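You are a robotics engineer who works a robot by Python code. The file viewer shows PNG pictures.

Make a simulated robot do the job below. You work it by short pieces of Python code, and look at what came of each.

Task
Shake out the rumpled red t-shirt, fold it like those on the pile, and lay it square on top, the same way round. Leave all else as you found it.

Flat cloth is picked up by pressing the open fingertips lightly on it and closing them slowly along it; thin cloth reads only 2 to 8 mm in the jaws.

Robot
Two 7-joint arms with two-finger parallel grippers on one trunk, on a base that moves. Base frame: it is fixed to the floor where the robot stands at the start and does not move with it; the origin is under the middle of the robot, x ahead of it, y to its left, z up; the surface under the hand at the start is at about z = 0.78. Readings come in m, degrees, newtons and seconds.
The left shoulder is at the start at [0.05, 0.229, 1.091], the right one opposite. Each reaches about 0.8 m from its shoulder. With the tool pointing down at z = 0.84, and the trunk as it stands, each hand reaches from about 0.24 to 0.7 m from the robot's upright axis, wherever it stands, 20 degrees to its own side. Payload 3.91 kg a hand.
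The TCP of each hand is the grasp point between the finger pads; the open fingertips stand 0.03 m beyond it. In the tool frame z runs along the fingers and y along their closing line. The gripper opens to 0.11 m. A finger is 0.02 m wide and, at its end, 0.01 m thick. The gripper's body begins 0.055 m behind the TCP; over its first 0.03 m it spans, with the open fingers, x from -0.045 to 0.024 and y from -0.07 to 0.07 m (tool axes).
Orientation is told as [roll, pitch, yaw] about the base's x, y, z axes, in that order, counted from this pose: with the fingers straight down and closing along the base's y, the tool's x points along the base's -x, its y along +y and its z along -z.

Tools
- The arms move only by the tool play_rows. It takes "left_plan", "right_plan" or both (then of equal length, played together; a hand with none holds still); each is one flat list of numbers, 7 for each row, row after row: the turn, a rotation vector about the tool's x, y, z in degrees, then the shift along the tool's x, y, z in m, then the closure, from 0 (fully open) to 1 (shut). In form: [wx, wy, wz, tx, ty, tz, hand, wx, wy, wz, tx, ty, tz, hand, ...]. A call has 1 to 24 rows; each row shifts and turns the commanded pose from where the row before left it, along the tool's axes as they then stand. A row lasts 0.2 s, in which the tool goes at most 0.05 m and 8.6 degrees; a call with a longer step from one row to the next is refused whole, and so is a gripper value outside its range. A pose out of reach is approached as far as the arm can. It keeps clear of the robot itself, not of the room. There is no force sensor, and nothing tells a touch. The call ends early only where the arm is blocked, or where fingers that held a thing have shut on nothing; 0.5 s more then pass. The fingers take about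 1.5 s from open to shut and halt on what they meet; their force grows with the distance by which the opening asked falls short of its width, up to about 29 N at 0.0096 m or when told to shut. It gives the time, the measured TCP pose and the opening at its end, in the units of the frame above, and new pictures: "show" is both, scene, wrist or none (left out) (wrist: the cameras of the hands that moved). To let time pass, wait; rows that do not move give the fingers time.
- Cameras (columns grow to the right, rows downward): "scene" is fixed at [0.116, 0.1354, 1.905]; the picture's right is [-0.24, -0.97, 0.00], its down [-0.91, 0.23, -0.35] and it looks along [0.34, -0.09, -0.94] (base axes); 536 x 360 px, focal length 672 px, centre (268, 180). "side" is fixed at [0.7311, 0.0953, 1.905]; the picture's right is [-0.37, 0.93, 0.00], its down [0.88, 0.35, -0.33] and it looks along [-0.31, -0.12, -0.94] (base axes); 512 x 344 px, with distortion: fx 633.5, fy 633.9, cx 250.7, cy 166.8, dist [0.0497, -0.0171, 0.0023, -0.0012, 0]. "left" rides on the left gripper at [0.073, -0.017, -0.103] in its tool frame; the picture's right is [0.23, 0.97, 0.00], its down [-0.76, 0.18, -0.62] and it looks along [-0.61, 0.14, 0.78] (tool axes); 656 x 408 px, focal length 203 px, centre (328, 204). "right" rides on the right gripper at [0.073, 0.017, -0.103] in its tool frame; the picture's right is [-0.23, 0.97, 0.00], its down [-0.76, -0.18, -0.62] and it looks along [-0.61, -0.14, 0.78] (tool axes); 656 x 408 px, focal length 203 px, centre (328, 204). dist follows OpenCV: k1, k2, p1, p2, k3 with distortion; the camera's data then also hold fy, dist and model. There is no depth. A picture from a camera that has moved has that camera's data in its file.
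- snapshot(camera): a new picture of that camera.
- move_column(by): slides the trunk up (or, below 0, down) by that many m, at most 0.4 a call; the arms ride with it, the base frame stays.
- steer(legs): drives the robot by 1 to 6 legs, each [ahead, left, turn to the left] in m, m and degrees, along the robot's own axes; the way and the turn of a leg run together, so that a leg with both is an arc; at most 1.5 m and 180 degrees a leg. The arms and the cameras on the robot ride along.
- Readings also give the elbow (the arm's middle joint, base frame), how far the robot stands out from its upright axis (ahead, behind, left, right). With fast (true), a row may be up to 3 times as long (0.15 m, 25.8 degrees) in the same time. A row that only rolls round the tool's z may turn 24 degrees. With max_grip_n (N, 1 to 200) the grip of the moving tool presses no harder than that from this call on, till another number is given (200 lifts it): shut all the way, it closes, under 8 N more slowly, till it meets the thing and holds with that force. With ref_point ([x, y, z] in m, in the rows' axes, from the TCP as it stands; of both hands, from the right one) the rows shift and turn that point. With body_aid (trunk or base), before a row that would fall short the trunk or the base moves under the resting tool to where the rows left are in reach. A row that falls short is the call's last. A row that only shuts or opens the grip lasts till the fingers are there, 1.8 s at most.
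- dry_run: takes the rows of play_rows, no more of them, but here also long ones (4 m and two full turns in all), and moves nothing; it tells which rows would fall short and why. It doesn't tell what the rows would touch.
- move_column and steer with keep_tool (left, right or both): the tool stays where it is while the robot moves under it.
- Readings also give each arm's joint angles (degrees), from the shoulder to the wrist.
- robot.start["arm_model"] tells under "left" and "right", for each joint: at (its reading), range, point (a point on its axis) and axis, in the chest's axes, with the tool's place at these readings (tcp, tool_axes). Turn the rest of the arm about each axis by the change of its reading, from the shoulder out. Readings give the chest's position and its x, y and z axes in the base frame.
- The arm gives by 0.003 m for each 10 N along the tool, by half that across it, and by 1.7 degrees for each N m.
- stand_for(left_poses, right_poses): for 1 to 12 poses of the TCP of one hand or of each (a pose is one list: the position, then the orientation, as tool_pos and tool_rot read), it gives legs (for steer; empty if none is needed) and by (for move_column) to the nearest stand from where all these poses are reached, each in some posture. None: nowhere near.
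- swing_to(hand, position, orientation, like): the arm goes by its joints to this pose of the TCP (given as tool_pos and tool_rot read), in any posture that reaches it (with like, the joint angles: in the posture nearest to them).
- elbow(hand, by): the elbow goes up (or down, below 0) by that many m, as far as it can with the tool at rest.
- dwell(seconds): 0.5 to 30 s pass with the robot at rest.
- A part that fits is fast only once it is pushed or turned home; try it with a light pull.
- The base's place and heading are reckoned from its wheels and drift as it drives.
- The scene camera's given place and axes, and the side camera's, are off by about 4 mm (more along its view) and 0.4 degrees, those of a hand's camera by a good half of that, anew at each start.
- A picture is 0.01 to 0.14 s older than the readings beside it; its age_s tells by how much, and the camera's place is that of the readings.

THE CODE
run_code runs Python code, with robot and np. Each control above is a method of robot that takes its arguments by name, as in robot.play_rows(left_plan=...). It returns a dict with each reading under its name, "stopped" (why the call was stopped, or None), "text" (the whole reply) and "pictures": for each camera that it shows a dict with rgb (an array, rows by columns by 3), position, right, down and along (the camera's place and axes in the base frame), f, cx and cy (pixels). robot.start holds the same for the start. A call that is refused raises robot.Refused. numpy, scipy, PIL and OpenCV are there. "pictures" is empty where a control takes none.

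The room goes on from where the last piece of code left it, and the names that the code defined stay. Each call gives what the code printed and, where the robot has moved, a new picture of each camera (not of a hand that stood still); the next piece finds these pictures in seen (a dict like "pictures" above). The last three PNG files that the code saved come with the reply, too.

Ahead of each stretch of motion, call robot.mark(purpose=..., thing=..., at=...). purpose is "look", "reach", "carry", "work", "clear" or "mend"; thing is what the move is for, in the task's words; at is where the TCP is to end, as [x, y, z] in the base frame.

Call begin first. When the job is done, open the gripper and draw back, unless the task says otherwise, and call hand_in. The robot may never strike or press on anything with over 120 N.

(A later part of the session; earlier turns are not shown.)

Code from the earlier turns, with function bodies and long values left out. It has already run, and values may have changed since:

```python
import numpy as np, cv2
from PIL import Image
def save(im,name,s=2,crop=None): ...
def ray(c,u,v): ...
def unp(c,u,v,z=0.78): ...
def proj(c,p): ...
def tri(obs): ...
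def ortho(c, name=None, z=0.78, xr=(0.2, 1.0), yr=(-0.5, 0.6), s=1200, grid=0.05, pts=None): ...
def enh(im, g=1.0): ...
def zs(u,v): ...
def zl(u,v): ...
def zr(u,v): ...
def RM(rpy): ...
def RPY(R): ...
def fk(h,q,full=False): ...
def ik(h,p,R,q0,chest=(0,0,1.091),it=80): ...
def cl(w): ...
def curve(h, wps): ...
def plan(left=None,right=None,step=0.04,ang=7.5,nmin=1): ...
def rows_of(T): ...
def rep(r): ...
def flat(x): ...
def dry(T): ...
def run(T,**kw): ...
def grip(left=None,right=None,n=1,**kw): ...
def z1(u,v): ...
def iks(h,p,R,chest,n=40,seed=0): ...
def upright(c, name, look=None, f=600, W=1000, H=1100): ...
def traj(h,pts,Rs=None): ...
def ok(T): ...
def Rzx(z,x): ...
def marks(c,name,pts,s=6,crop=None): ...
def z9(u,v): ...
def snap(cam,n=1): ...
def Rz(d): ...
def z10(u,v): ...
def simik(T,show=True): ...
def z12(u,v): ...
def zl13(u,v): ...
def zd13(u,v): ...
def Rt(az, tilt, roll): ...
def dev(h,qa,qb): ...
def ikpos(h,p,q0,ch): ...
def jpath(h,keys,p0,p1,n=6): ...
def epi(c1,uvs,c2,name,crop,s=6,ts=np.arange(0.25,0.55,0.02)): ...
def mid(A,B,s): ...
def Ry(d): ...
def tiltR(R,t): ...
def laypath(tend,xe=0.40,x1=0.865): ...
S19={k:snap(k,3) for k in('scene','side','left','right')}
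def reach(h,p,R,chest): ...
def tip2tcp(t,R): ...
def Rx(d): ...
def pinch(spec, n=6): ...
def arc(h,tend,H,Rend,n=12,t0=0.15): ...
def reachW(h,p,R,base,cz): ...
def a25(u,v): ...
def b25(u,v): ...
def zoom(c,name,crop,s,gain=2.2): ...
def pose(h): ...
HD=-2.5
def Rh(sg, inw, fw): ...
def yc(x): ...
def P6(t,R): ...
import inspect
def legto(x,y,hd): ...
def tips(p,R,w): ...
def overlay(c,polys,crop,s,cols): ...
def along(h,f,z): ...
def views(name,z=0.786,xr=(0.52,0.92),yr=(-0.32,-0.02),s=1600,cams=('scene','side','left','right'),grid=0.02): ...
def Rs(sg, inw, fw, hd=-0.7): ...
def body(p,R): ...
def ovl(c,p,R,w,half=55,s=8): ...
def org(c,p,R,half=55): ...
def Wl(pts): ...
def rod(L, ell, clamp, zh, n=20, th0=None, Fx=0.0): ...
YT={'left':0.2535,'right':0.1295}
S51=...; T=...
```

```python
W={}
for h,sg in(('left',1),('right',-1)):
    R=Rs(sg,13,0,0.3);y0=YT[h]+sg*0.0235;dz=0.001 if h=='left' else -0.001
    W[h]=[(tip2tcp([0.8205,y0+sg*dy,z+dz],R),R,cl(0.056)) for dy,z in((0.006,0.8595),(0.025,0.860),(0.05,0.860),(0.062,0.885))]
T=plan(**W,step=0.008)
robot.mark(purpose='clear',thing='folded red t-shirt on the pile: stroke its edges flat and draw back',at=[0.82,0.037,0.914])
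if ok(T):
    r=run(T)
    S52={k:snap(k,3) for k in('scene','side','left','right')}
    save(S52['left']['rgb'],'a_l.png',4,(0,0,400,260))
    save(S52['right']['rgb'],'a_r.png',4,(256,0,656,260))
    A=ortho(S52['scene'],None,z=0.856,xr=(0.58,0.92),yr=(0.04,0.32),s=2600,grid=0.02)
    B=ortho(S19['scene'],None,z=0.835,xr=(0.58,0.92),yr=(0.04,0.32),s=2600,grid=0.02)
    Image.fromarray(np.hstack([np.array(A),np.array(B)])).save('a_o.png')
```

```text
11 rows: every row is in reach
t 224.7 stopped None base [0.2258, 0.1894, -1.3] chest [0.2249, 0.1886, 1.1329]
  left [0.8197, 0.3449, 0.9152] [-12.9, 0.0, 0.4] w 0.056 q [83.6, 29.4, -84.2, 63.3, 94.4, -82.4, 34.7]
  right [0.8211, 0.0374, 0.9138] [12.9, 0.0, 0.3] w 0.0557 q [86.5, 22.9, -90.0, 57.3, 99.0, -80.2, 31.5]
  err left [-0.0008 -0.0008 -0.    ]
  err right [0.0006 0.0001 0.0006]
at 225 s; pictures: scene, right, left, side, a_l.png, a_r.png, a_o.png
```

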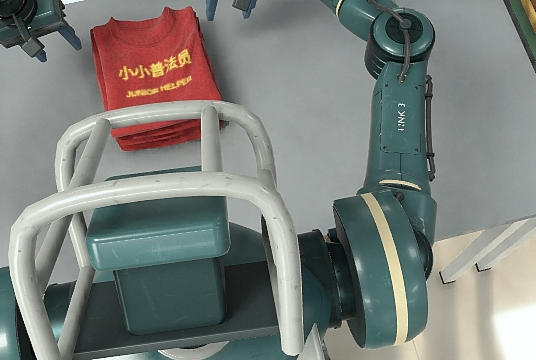

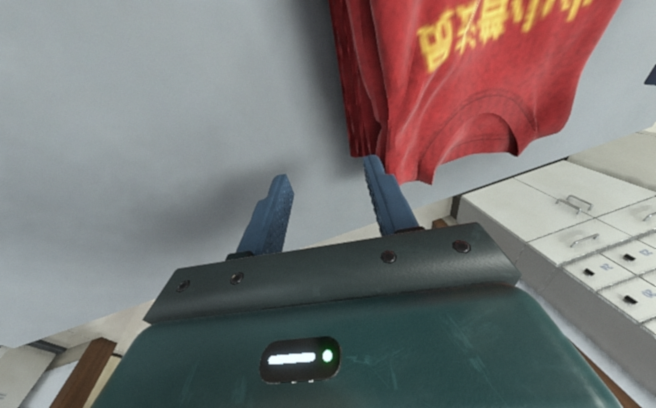

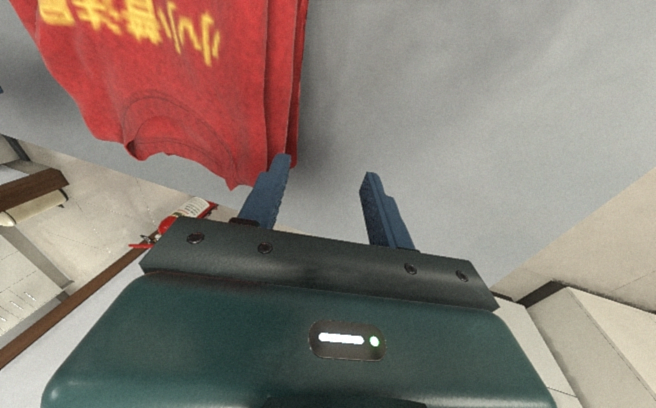

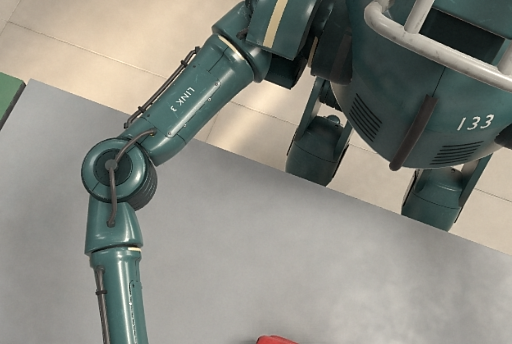

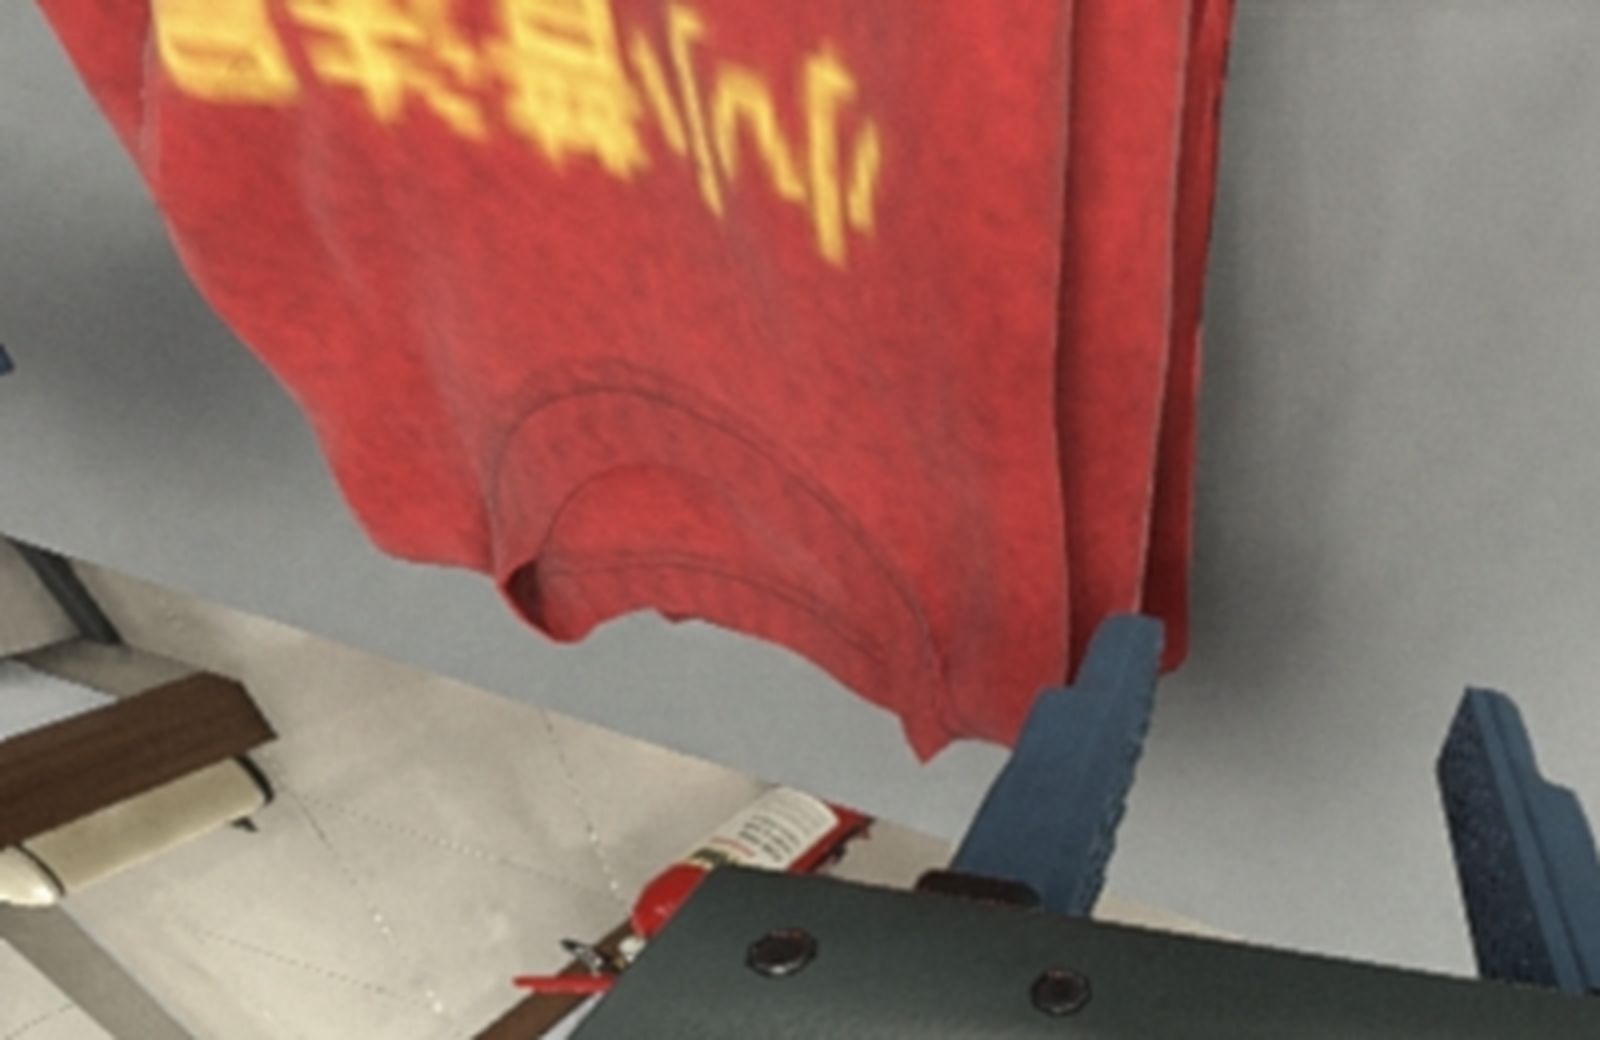

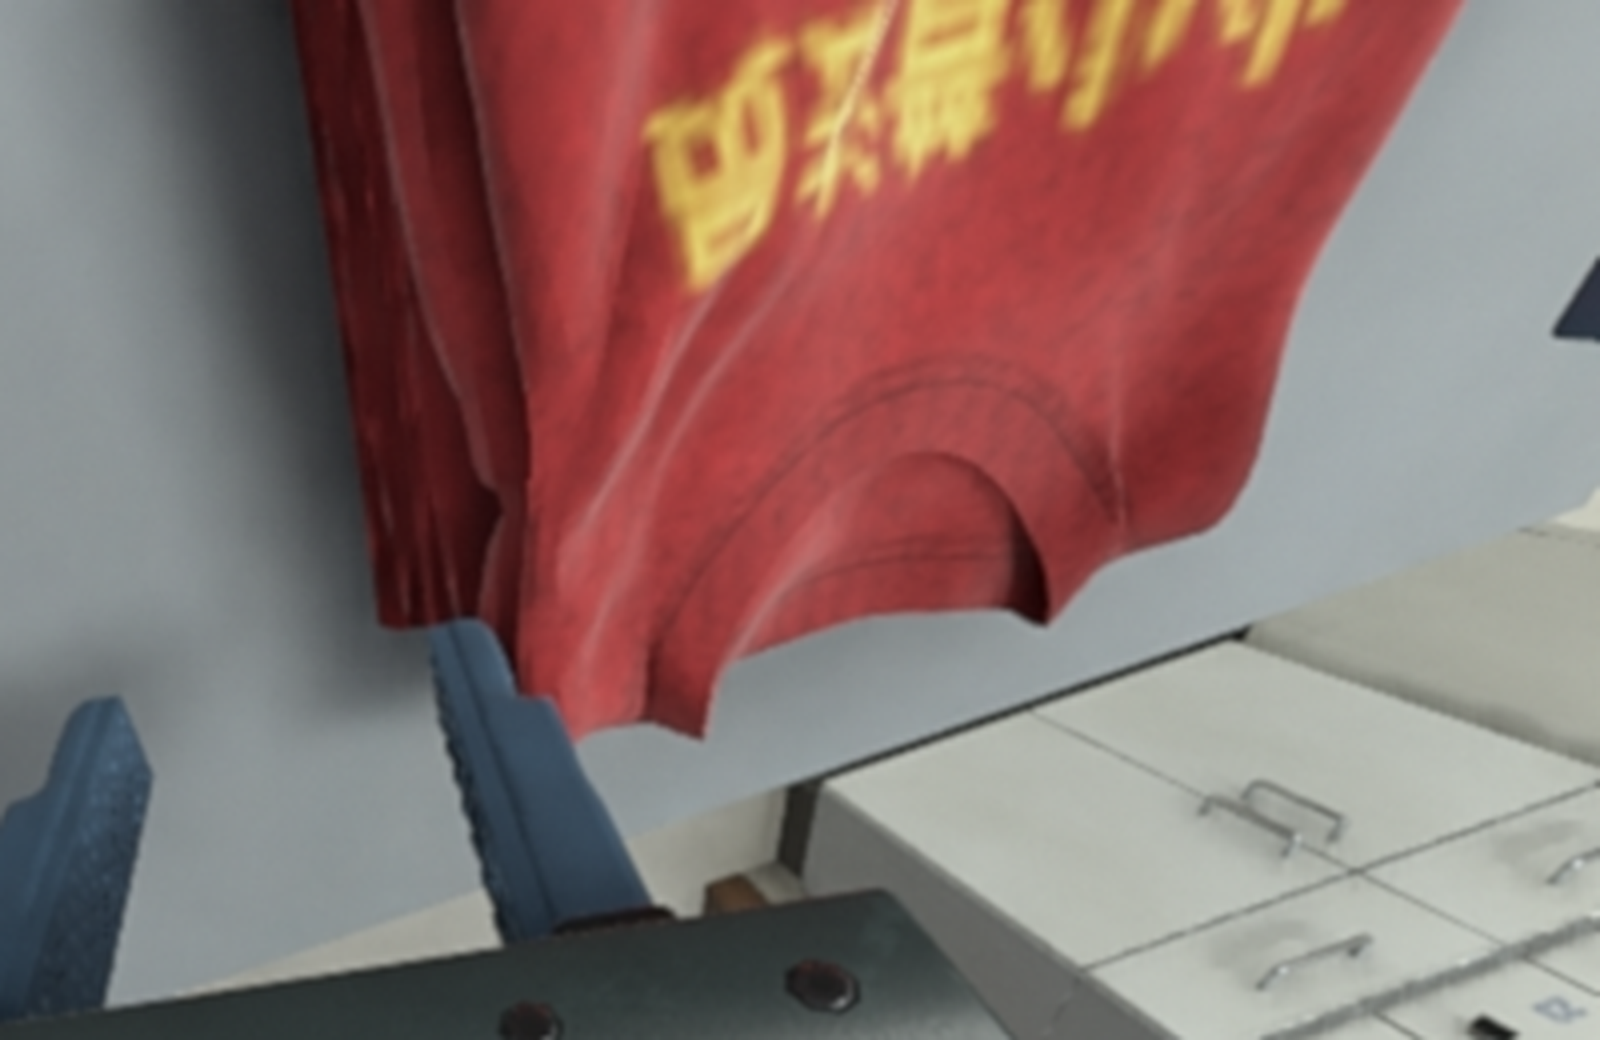

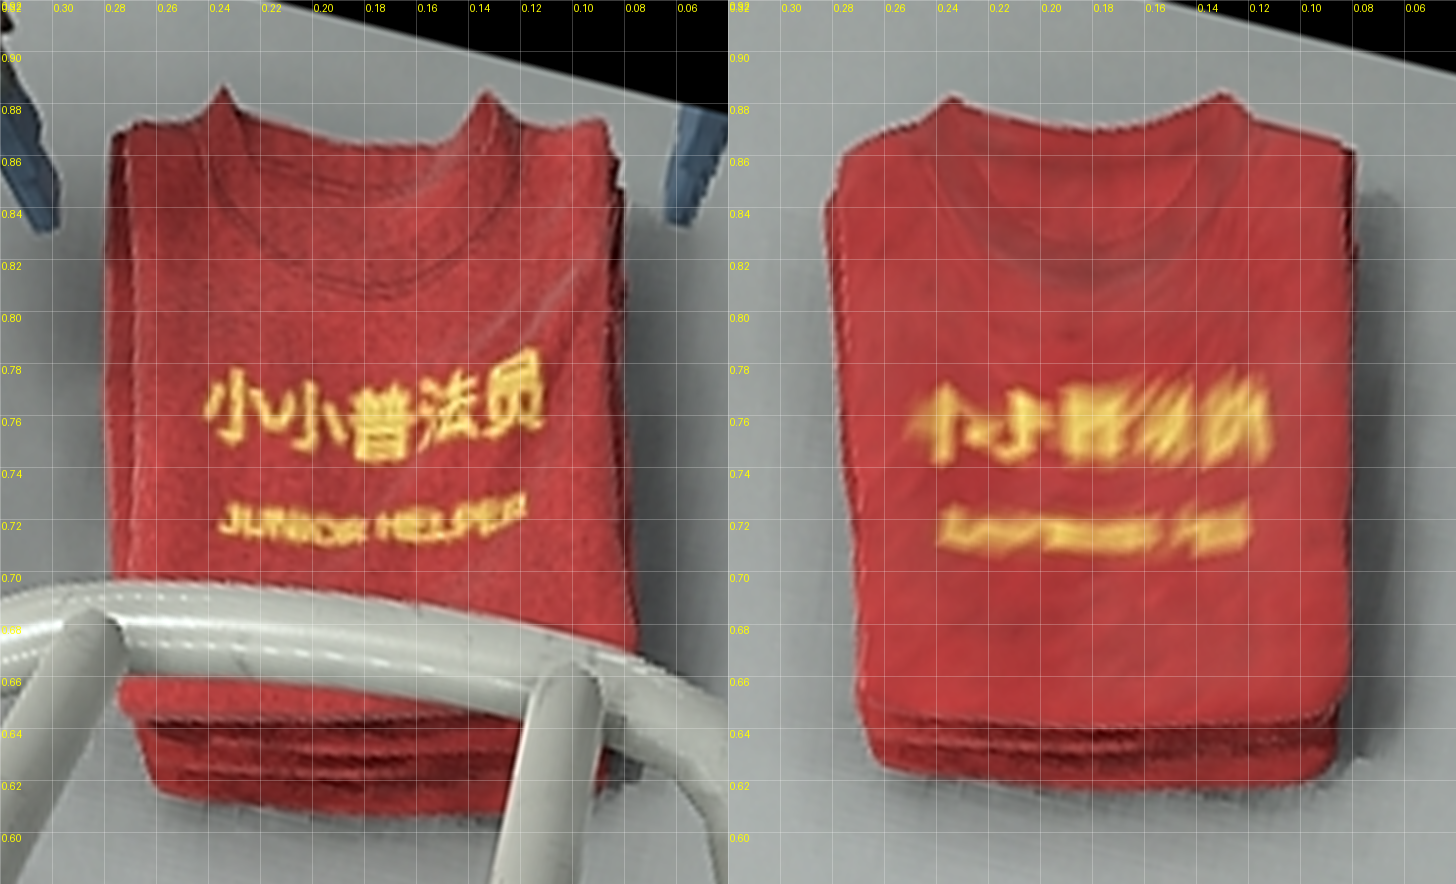

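```python
L=S52['left'];Rc=S52['right'];C=S52['scene']
def lp(u,v):return (L,u/4-0.5,v/4-0.5)
def rp(u,v):return (Rc,256+u/4-0.5,v/4-0.5)
def sp(x,y):
    u=proj(C,np.array([x,y,0.856]));return (C,u[0],u[1])
def o2(u,v):return sp(0.92-v/2600,0.32-u/2600)
pts={'left tip':[lp(925,762),rp(1047,626),o2(224,88)],
     'right tip':[lp(565,640),rp(704,740),o2(486,92)],
     'right shoulder':[lp(380,548),rp(575,742),o2(603,121)],
     'yuan top right':[lp(165,88),rp(697,290),o2(536,350)],
     'xiao top':[lp(835,265),rp(1258,84),o2(236,371)],
     'front neck':[lp(640,466),rp(925,455),o2(378,243)]}
for k,v in pts.items():
    a=tri(v[:2]);print(k,a[0].round(3),a[1],'| scene at that z',unp(C,v[2][1],v[2][2],a[0][2]).round(3))
U=upright(Rc,'a_u.png',look=[0.82,0.12,0.85],f=1000,W=1200,H=900)
U2=upright(L,'a_v.png',look=[0.82,0.24,0.85],f=1000,W=1200,H=900)
```

```text
left tip [0.883 0.244 0.865] [0.0035, 0.0035] | scene at that z [0.879 0.233 0.865]
right tip [0.882 0.146 0.867] [0.0032, 0.0032] | scene at that z [0.876 0.133 0.867]
right shoulder [0.866 0.109 0.873] [0.0041, 0.0041] | scene at that z [0.861 0.089 0.873]
yuan top right [0.778 0.124 0.883] [0.0036, 0.0036] | scene at that z [0.768 0.114 0.883]
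xiao top [0.775 0.236 0.871] [0.0037, 0.0037] | scene at that z [0.768 0.228 0.871]
front neck [0.824 0.187 0.871] [0.004, 0.004] | scene at that z [0.816 0.174 0.871]
at 225 s; pictures: a_u.png, a_v.png
```

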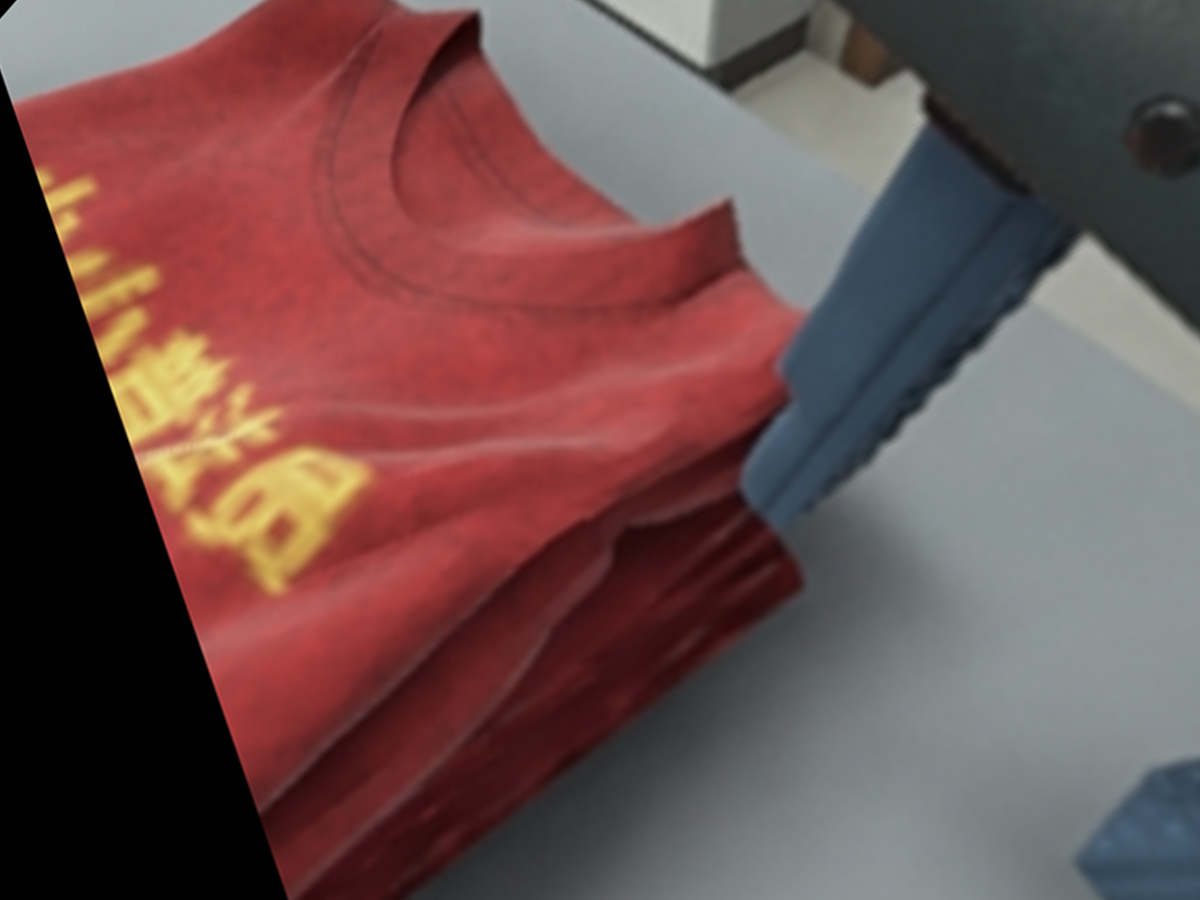

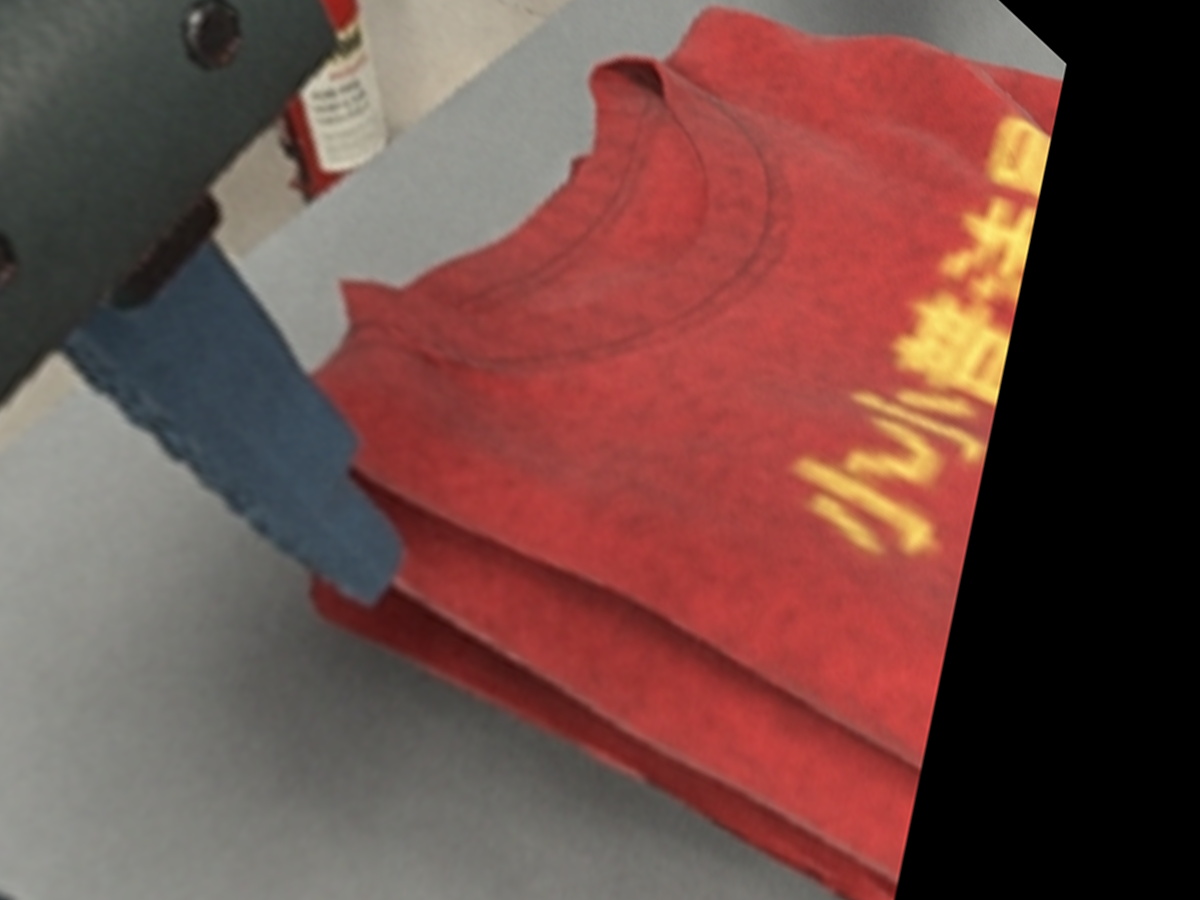

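```python
Rk=Rz(0.3-HD)@Rh(-1,18,0)
p0,R0=pose('right');pl0,Rl0=pose('left')
wr=[(tip2tcp([0.805,0.10,0.912],mid(R0,Rk,0.5)),mid(R0,Rk,0.5),cl(0.042)),
    (tip2tcp([0.793,0.168,0.892],Rk),Rk,cl(0.032))]
wl=[(pl0+[-0.01,0.012,0.03],Rl0,cl(0.08)),(pl0+[-0.03,0.025,0.06],Rl0,0.0)]
T=plan(left=wl,right=wr,step=0.025,ang=8.3)
robot.mark(purpose='reach',thing='ridge on the right side of the folded red t-shirt',at=[0.793,0.159,0.92])
if ok(T):
    r=run(T)
    if not r['stopped']:
        T=plan(right=[(tip2tcp([0.793,y,z],Rk),Rk,cl(0.032)) for y,z in((0.165,0.872),(0.150,0.866),(0.128,0.863),(0.108,0.8595),(0.085,0.8585),(0.06,0.872),(0.035,0.915))],step=0.009)
        robot.mark(purpose='work',thing='smooth the folded red t-shirt',at=[0.793,0.026,0.943])
        if ok(T):
            r=run(T)
            S53={k:snap(k,3) for k in('scene','side','left','right')}
            U=upright(S53['right'],'a_u.png',look=[0.78,0.12,0.85],f=900,W=1300,H=800)
            U2=upright(S53['left'],'a_v.png',look=[0.80,0.2,0.85],f=1200,W=1200,H=900)
            A=ortho(S53['scene'],None,z=0.86,xr=(0.58,0.92),yr=(0.04,0.32),s=2600,grid=0.02)
            B=ortho(S52['scene'],None,z=0.86,xr=(0.58,0.92),yr=(0.04,0.32),s=2600,grid=0.02)
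            Image.fromarray(np.hstack([np.array(A),np.array(B)])).save('a_o.png')
```

```text
11 rows: every row is in reach
t 227.4 stopped None base [0.2258, 0.1894, -1.3] chest [0.2248, 0.1882, 1.1285]
  left [0.7897, 0.3832, 0.9685] [-13.0, 0.1, 0.4] w 0.1098 q [88.9, 38.9, -83.4, 74.5, 98.0, -87.7, 37.5]
  right [0.7939, 0.1569, 0.8925] [0.0, -5.0, 90.3] w 0.0322 q [87.0, 6.8, -94.4, 55.9, 93.7, -80.7, -43.0]
  err left [-0.      0.0133 -0.0067]
  err right [ 0.0009 -0.0018 -0.028 ]
21 rows: every row is in reach
t 231.9 stopped None base [0.2258, 0.1894, -1.3] chest [0.225, 0.1885, 1.1306]
  left [0.7899, 0.3832, 0.9682] [-13.0, 0.2, 0.3] w 0.1098 q [88.7, 38.9, -83.5, 74.4, 97.9, -87.5, 37.4]
  right [0.778, 0.026, 0.9426] [-13.5, -17.5, 92.8] w 0.0322 q [88.5, 40.3, -89.9, 87.7, 92.2, -67.3, -45.4]
  err right [-0.015   0.0003 -0.0009]
at 232 s; pictures: scene, right, left, side, a_u.png, a_v.png, a_o.png
```

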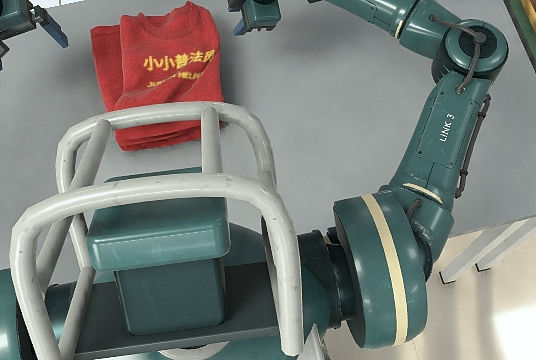

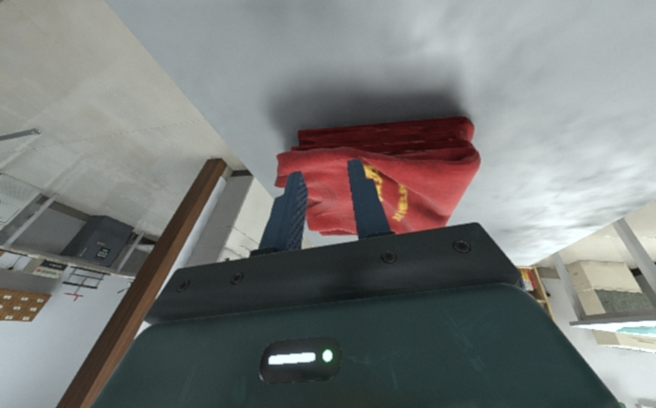

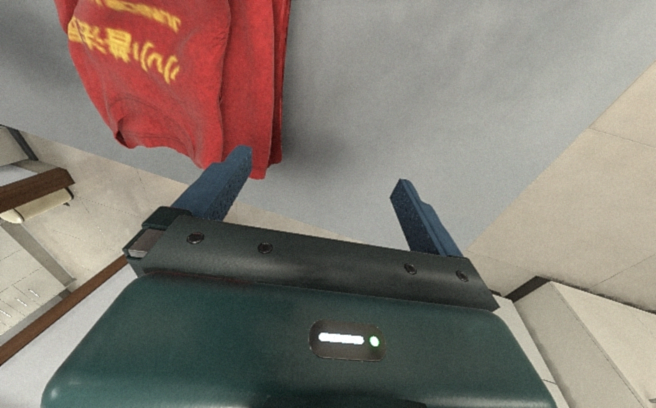

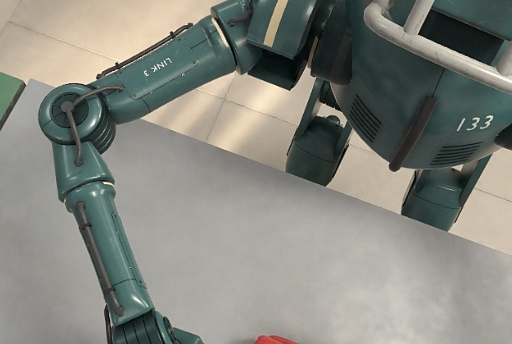

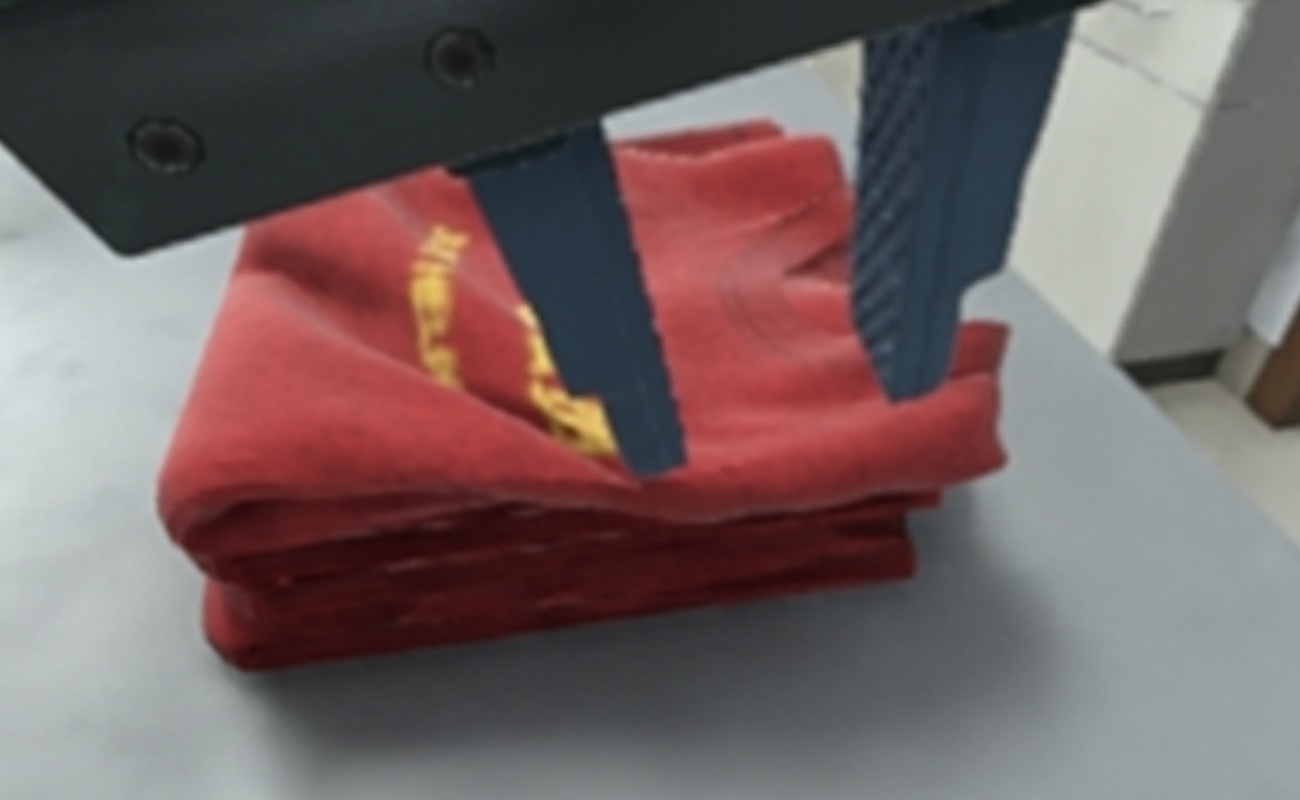

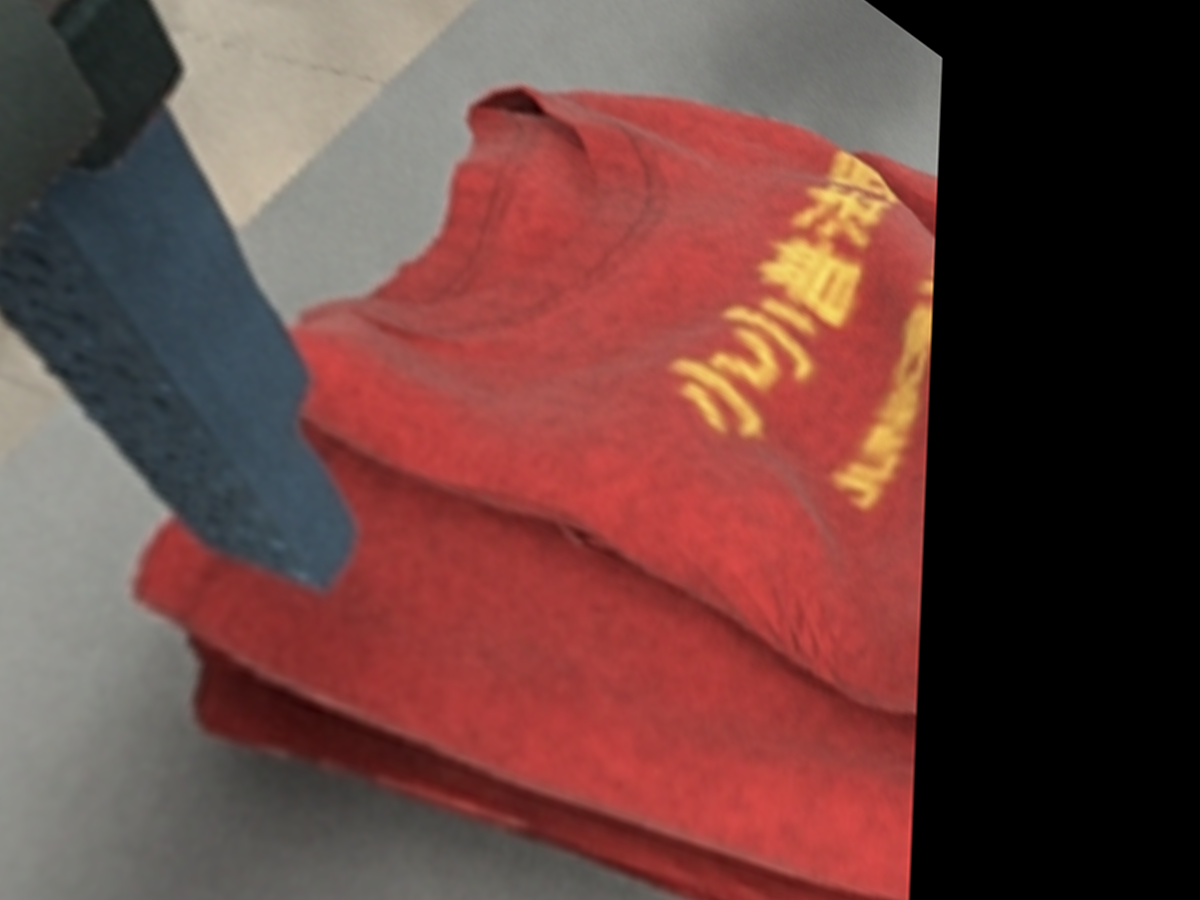

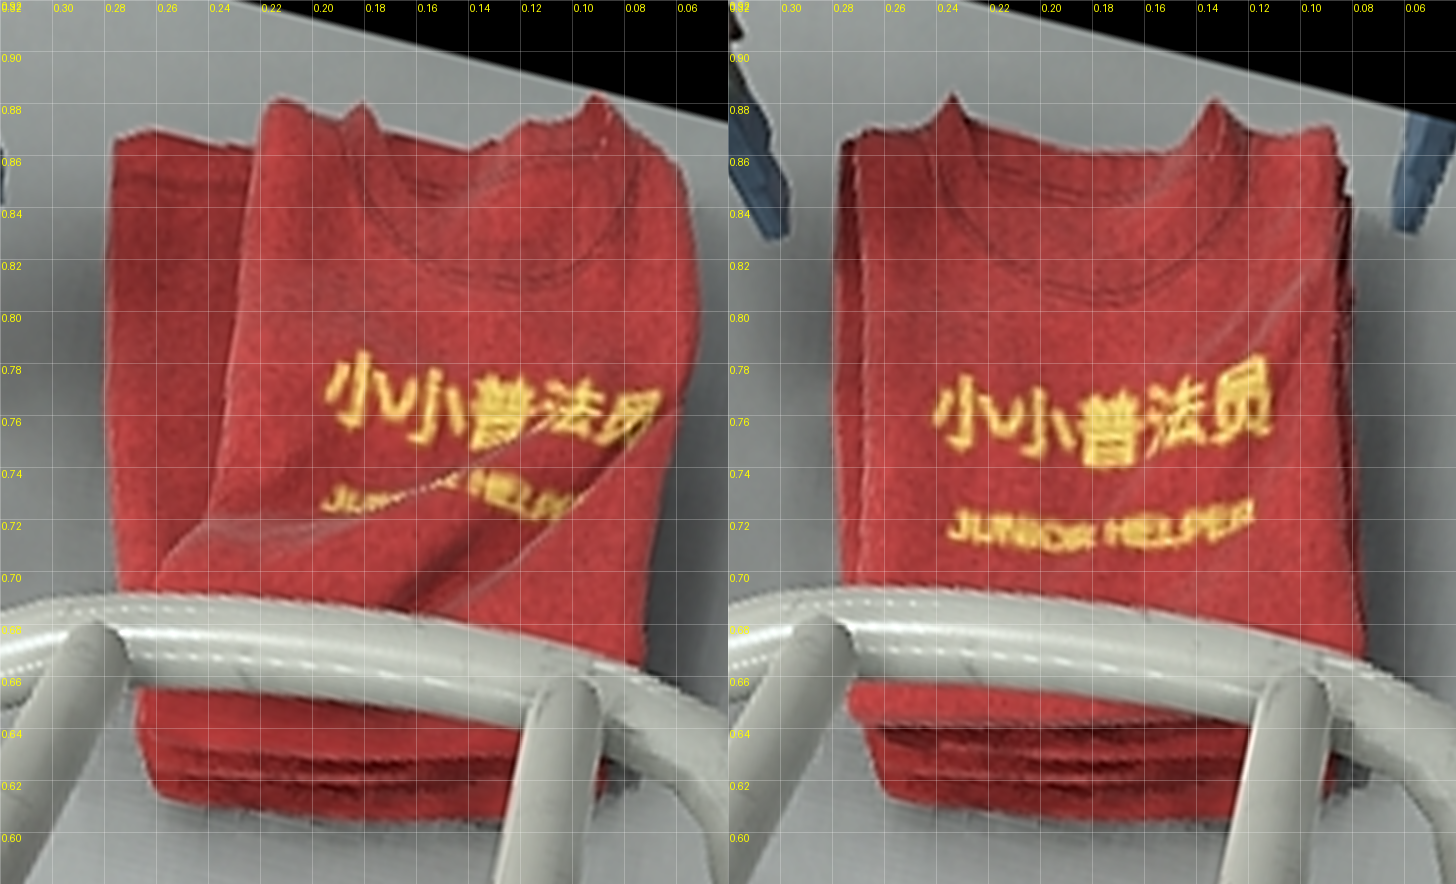

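```python
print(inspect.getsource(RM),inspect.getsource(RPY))
print(R0.round(3))
R0=np.diag([-1.,1.,-1.])
print(RM((0,0,0)))
for h in('left','right'):
    p,R_=pose(h);c_=S53[h]
    print(h,p,RPY(R_).round(1) if hasattr(RPY(R_),'round') else RPY(R_),'cam check',(p+R_@np.array([0.073,-0.017 if h=='left' else 0.017,-0.103])-np.array(c_['position'])).round(4))
import types
fs=[v for v in list(globals().values()) if isinstance(v,types.FunctionType) and v.__globals__ is globals()]
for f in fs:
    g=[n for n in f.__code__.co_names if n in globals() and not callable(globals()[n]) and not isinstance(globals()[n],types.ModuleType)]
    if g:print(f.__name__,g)
```

```text
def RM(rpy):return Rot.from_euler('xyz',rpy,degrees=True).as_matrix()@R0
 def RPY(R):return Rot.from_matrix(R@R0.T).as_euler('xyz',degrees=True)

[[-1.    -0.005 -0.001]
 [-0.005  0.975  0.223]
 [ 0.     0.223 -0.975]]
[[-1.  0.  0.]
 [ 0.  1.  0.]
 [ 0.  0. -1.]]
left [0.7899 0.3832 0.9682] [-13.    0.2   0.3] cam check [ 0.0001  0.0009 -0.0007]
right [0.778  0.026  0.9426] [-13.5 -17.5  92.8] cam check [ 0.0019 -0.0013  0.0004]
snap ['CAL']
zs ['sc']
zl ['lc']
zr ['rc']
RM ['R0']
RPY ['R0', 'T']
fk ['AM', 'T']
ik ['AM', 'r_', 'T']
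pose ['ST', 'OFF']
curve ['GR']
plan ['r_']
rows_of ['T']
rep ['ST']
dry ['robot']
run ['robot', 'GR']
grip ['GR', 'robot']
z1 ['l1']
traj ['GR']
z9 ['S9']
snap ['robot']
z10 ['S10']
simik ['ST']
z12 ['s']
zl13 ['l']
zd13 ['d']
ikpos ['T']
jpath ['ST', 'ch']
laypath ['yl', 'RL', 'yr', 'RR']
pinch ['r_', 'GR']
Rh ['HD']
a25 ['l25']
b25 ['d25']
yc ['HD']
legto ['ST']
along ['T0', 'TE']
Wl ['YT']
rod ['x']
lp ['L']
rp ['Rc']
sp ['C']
at 232 s; pictures: none, as the robot has not moved
```

```python
S54={k:snap(k,4) for k in('scene','side','left','right')}
save(S54['left']['rgb'],'a_l.png',5,(40,0,320,200))
save(S54['right']['rgb'],'a_r.png',6,(260,100,500,250))
save(S54['scene']['rgb'],'a_c.png',7,(75,0,245,165))
```

```text
at 232 s; pictures: a_l.png, a_r.png, a_c.png
```

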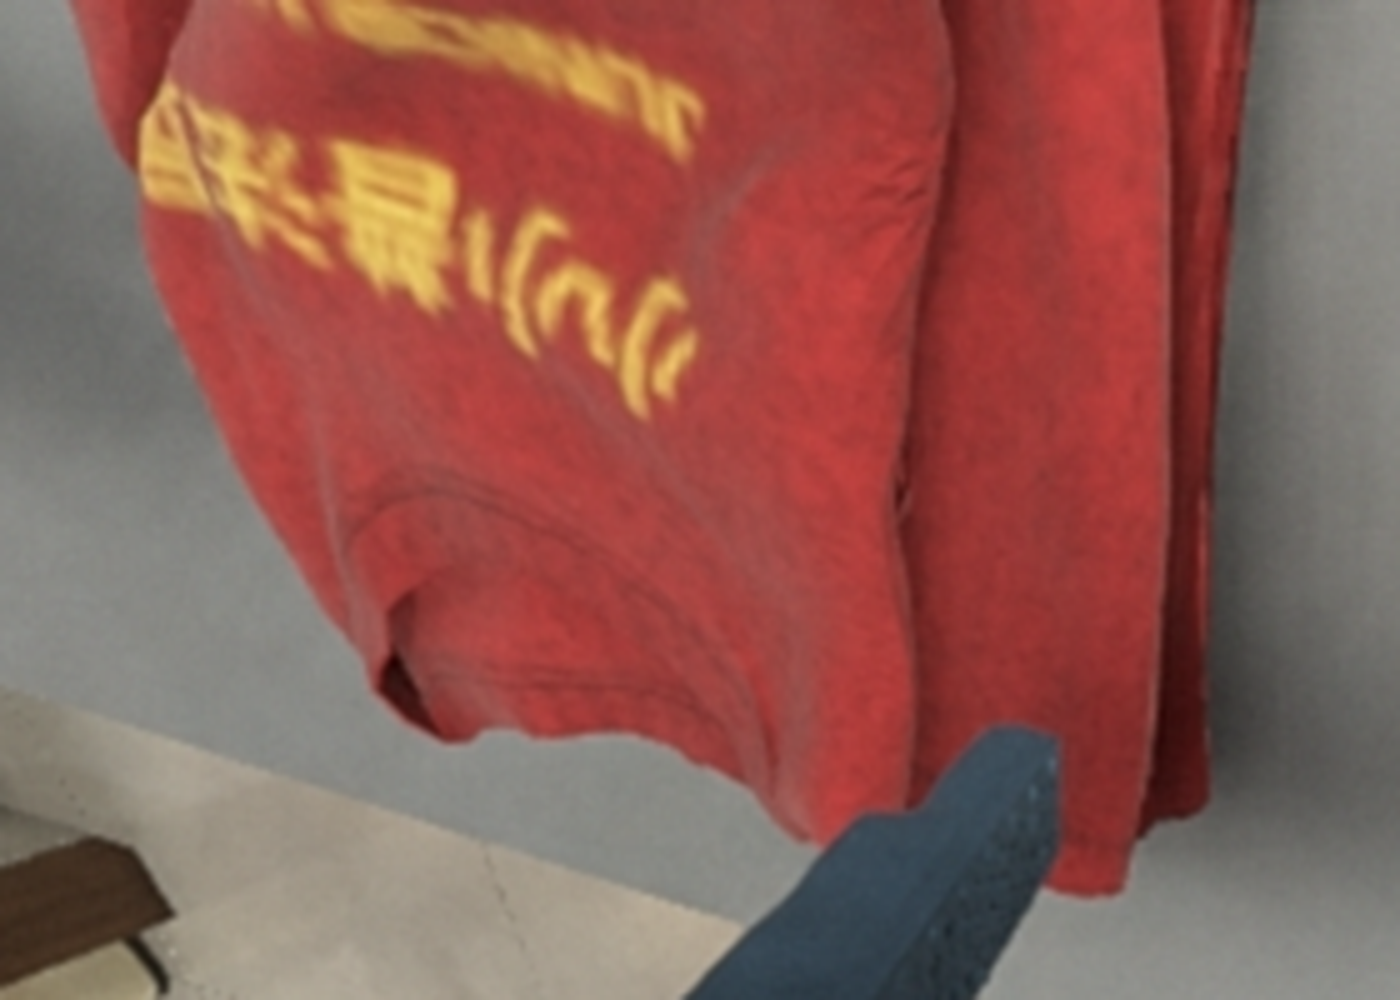

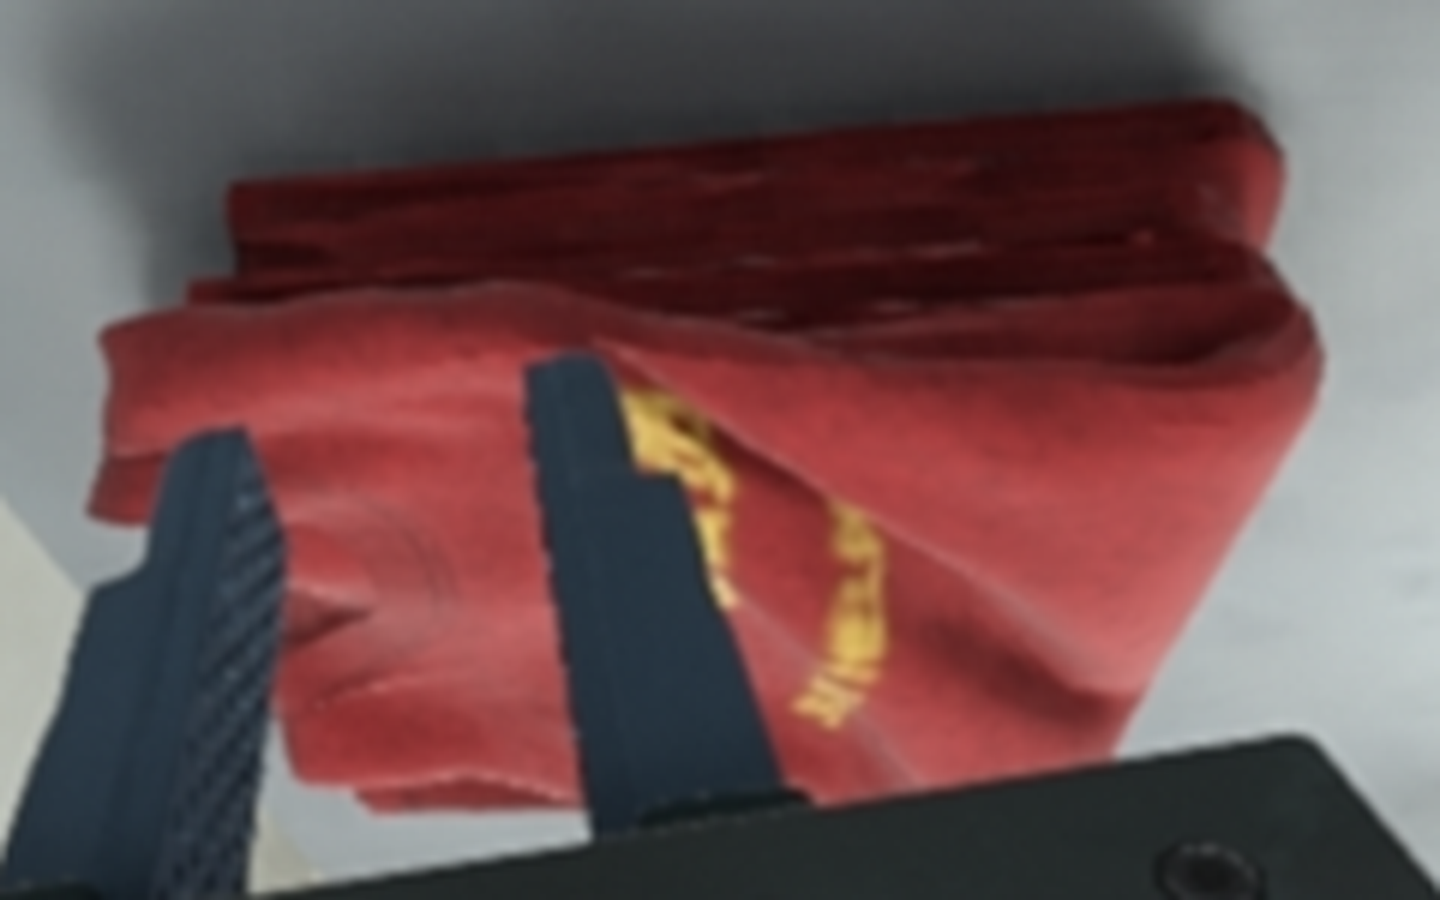

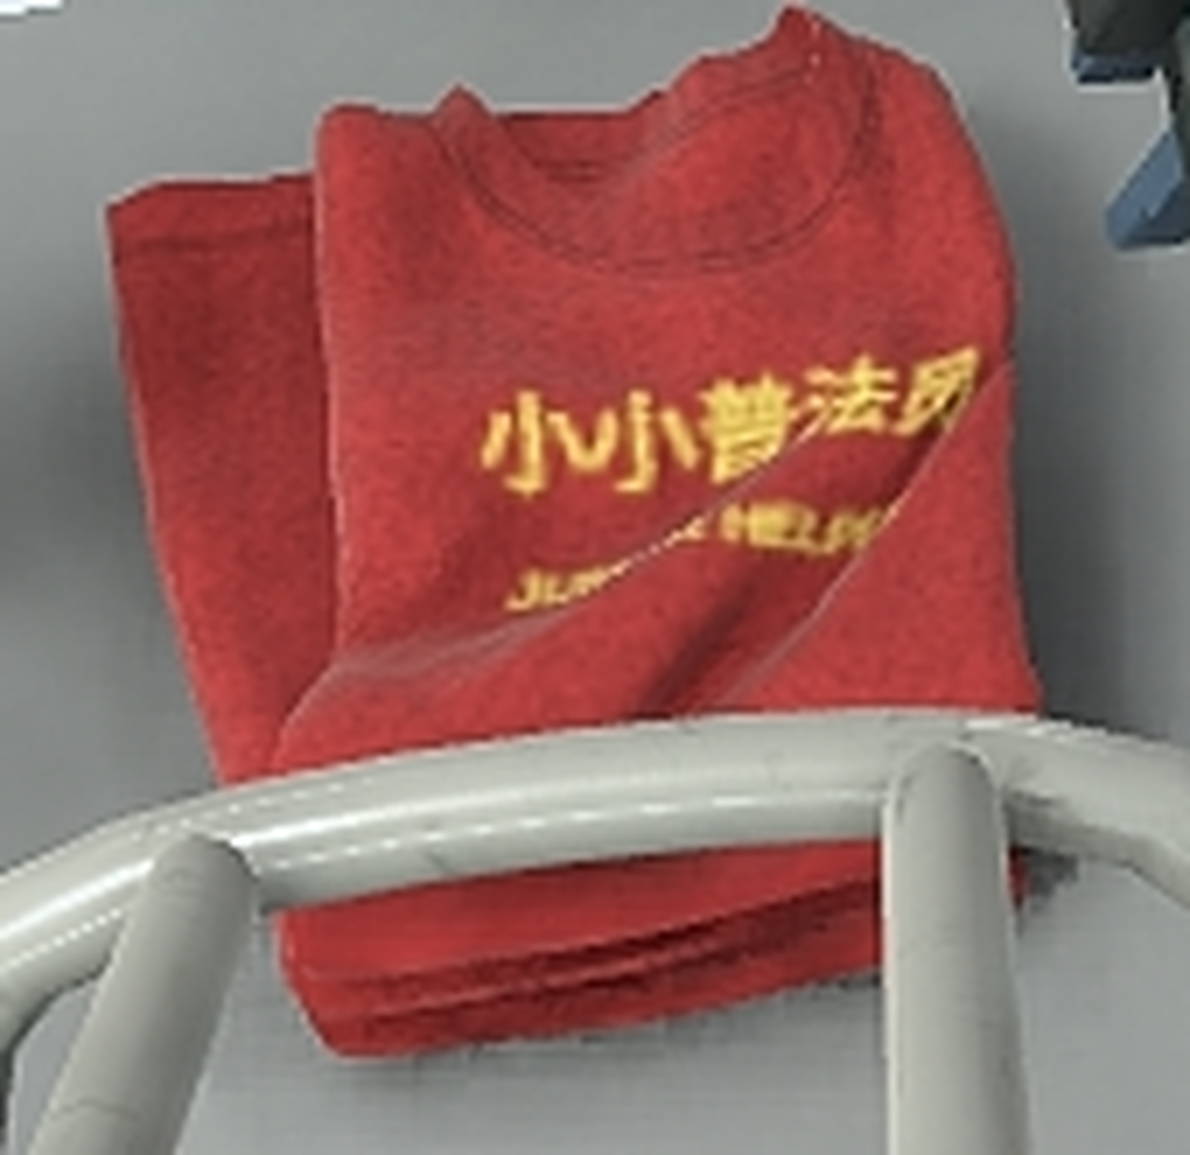

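```python
OFS=np.array([0.007,0.011,0.0])
C_=dict(S54['scene']);C_['position']=np.array(C_['position'])+OFS
L_=S54['left'];Rr_=S54['right']
lp=lambda u,v:(L_,40+u/5-0.5,v/5-0.5)
rp=lambda u,v:(Rr_,260+u/6-0.5,100+v/6-0.5)
sp=lambda u,v:(C_,75+u/7-0.5,v/7-0.5)
P={'hem left corner':[lp(1122,890),sp(108,210),rp(372,810)],
   'xiao top':[lp(643,416),sp(525,393)],
   'J':[lp(700,110),sp(510,605),rp(835,725)],
   'right tip':[lp(445,742),sp(793,6),rp(92,515)],
   'right shoulder':[sp(935,72),rp(103,335)],
   'left shoulder':[sp(325,110),rp(298,778)],
   'yuan':[lp(143,190),sp(975,350)],
   'neck front':[lp(440,495),sp(690,268),rp(452,590)]}
for k,v in P.items():
    a=tri(v);print(k,a[0].round(3),np.round(a[1],4))
def edge(cA,ptsA,cB,ptsB):
    # points of curve A cut with curve B
    B=np.array([[p[1],p[2]] for p in ptsB]);t=np.linspace(0,len(B)-1,400);Bd=np.stack([np.interp(t,np.arange(len(B)),B[:,i]) for i in(0,1)],1)
    for p in ptsA:
        zs_=np.linspace(0.80,0.92,241);X=np.array([unp(cA,p[1],p[2],z) for z in zs_]);uv=proj(cB,X)
        d=np.linalg.norm(uv[:,None]-Bd[None],axis=2).min(1);i=d.argmin();print('  ',X[i].round(3),round(d[i],2))
print('top left edge');edge(C_,[sp(318,200),sp(325,300),sp(330,400),sp(338,520),sp(337,630)],L_,[lp(945,0),lp(950,100),lp(925,250),lp(912,380),lp(900,480),lp(912,620),lp(912,800),lp(905,870)])
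print('lower left edge');edge(C_,[sp(112,260),sp(125,380),sp(150,520),sp(185,660)],L_,[lp(1160,0),lp(1168,200),lp(1170,450),lp(1160,650),lp(1143,800),lp(1122,890)])
print('top right edge');edge(C_,[sp(965,115),sp(992,190),sp(1012,270),sp(1015,370),sp(1008,500),sp(1018,620)],Rr_,[rp(103,335),rp(200,308),rp(350,290),rp(520,284),rp(650,310),rp(800,338),rp(1000,362),rp(1200,362)])
for z in(0.85,0.86):print('fold',z,[unp(*rp(u,v),z).round(3) for u,v in((1322,360),(1250,500),(1170,630),(1115,750))])
```

```text
hem left corner [0.87  0.288 0.859] [0.0015 0.0023 0.0034]
xiao top [0.784 0.191 0.876] [0.0017 0.0017]
J [0.729 0.206 0.866] [0.0045 0.0007 0.0045]
right tip [0.88  0.105 0.873] [0.0045 0.0029 0.0049]
right shoulder [0.861 0.069 0.859] [0.0013 0.0013]
left shoulder [0.872 0.226 0.877] [0.0033 0.0033]
yuan [0.773 0.077 0.869] [0.0022 0.0022]
neck front [0.809 0.14  0.875] [0.0073 0.004  0.0064]
top left edge
   [0.859 0.233 0.863] 0.25
   [0.829 0.236 0.864] 0.1
   [0.797 0.24  0.867] 0.21
   [0.763 0.244 0.866] 0.15
   [0.733 0.25  0.864] 0.07
lower left edge
   [0.86  0.289 0.855] 0.03
   [0.825 0.291 0.854] 0.13
   [0.783 0.292 0.853] 0.13
   [0.74  0.289 0.854] 0.14
top right edge
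   [0.846 0.064 0.86 ] 0.06
   [0.822 0.063 0.859] 0.06
   [0.798 0.063 0.859] 0.22
   [0.769 0.069 0.858] 0.18
   [0.73  0.079 0.862] 0.22
   [0.695 0.084 0.864] 0.25
fold 0.85 [array([0.653, 0.102, 0.85 ]), array([0.652, 0.14 , 0.85 ]), array([0.655, 0.186, 0.85 ]), array([0.654, 0.245, 0.85 ])]
fold 0.86 [array([0.658, 0.091, 0.86 ]), array([0.658, 0.127, 0.86 ]), array([0.66, 0.17, 0.86]), array([0.659, 0.225, 0.86 ])]
at 232 s; pictures: none, as the robot has not moved
```

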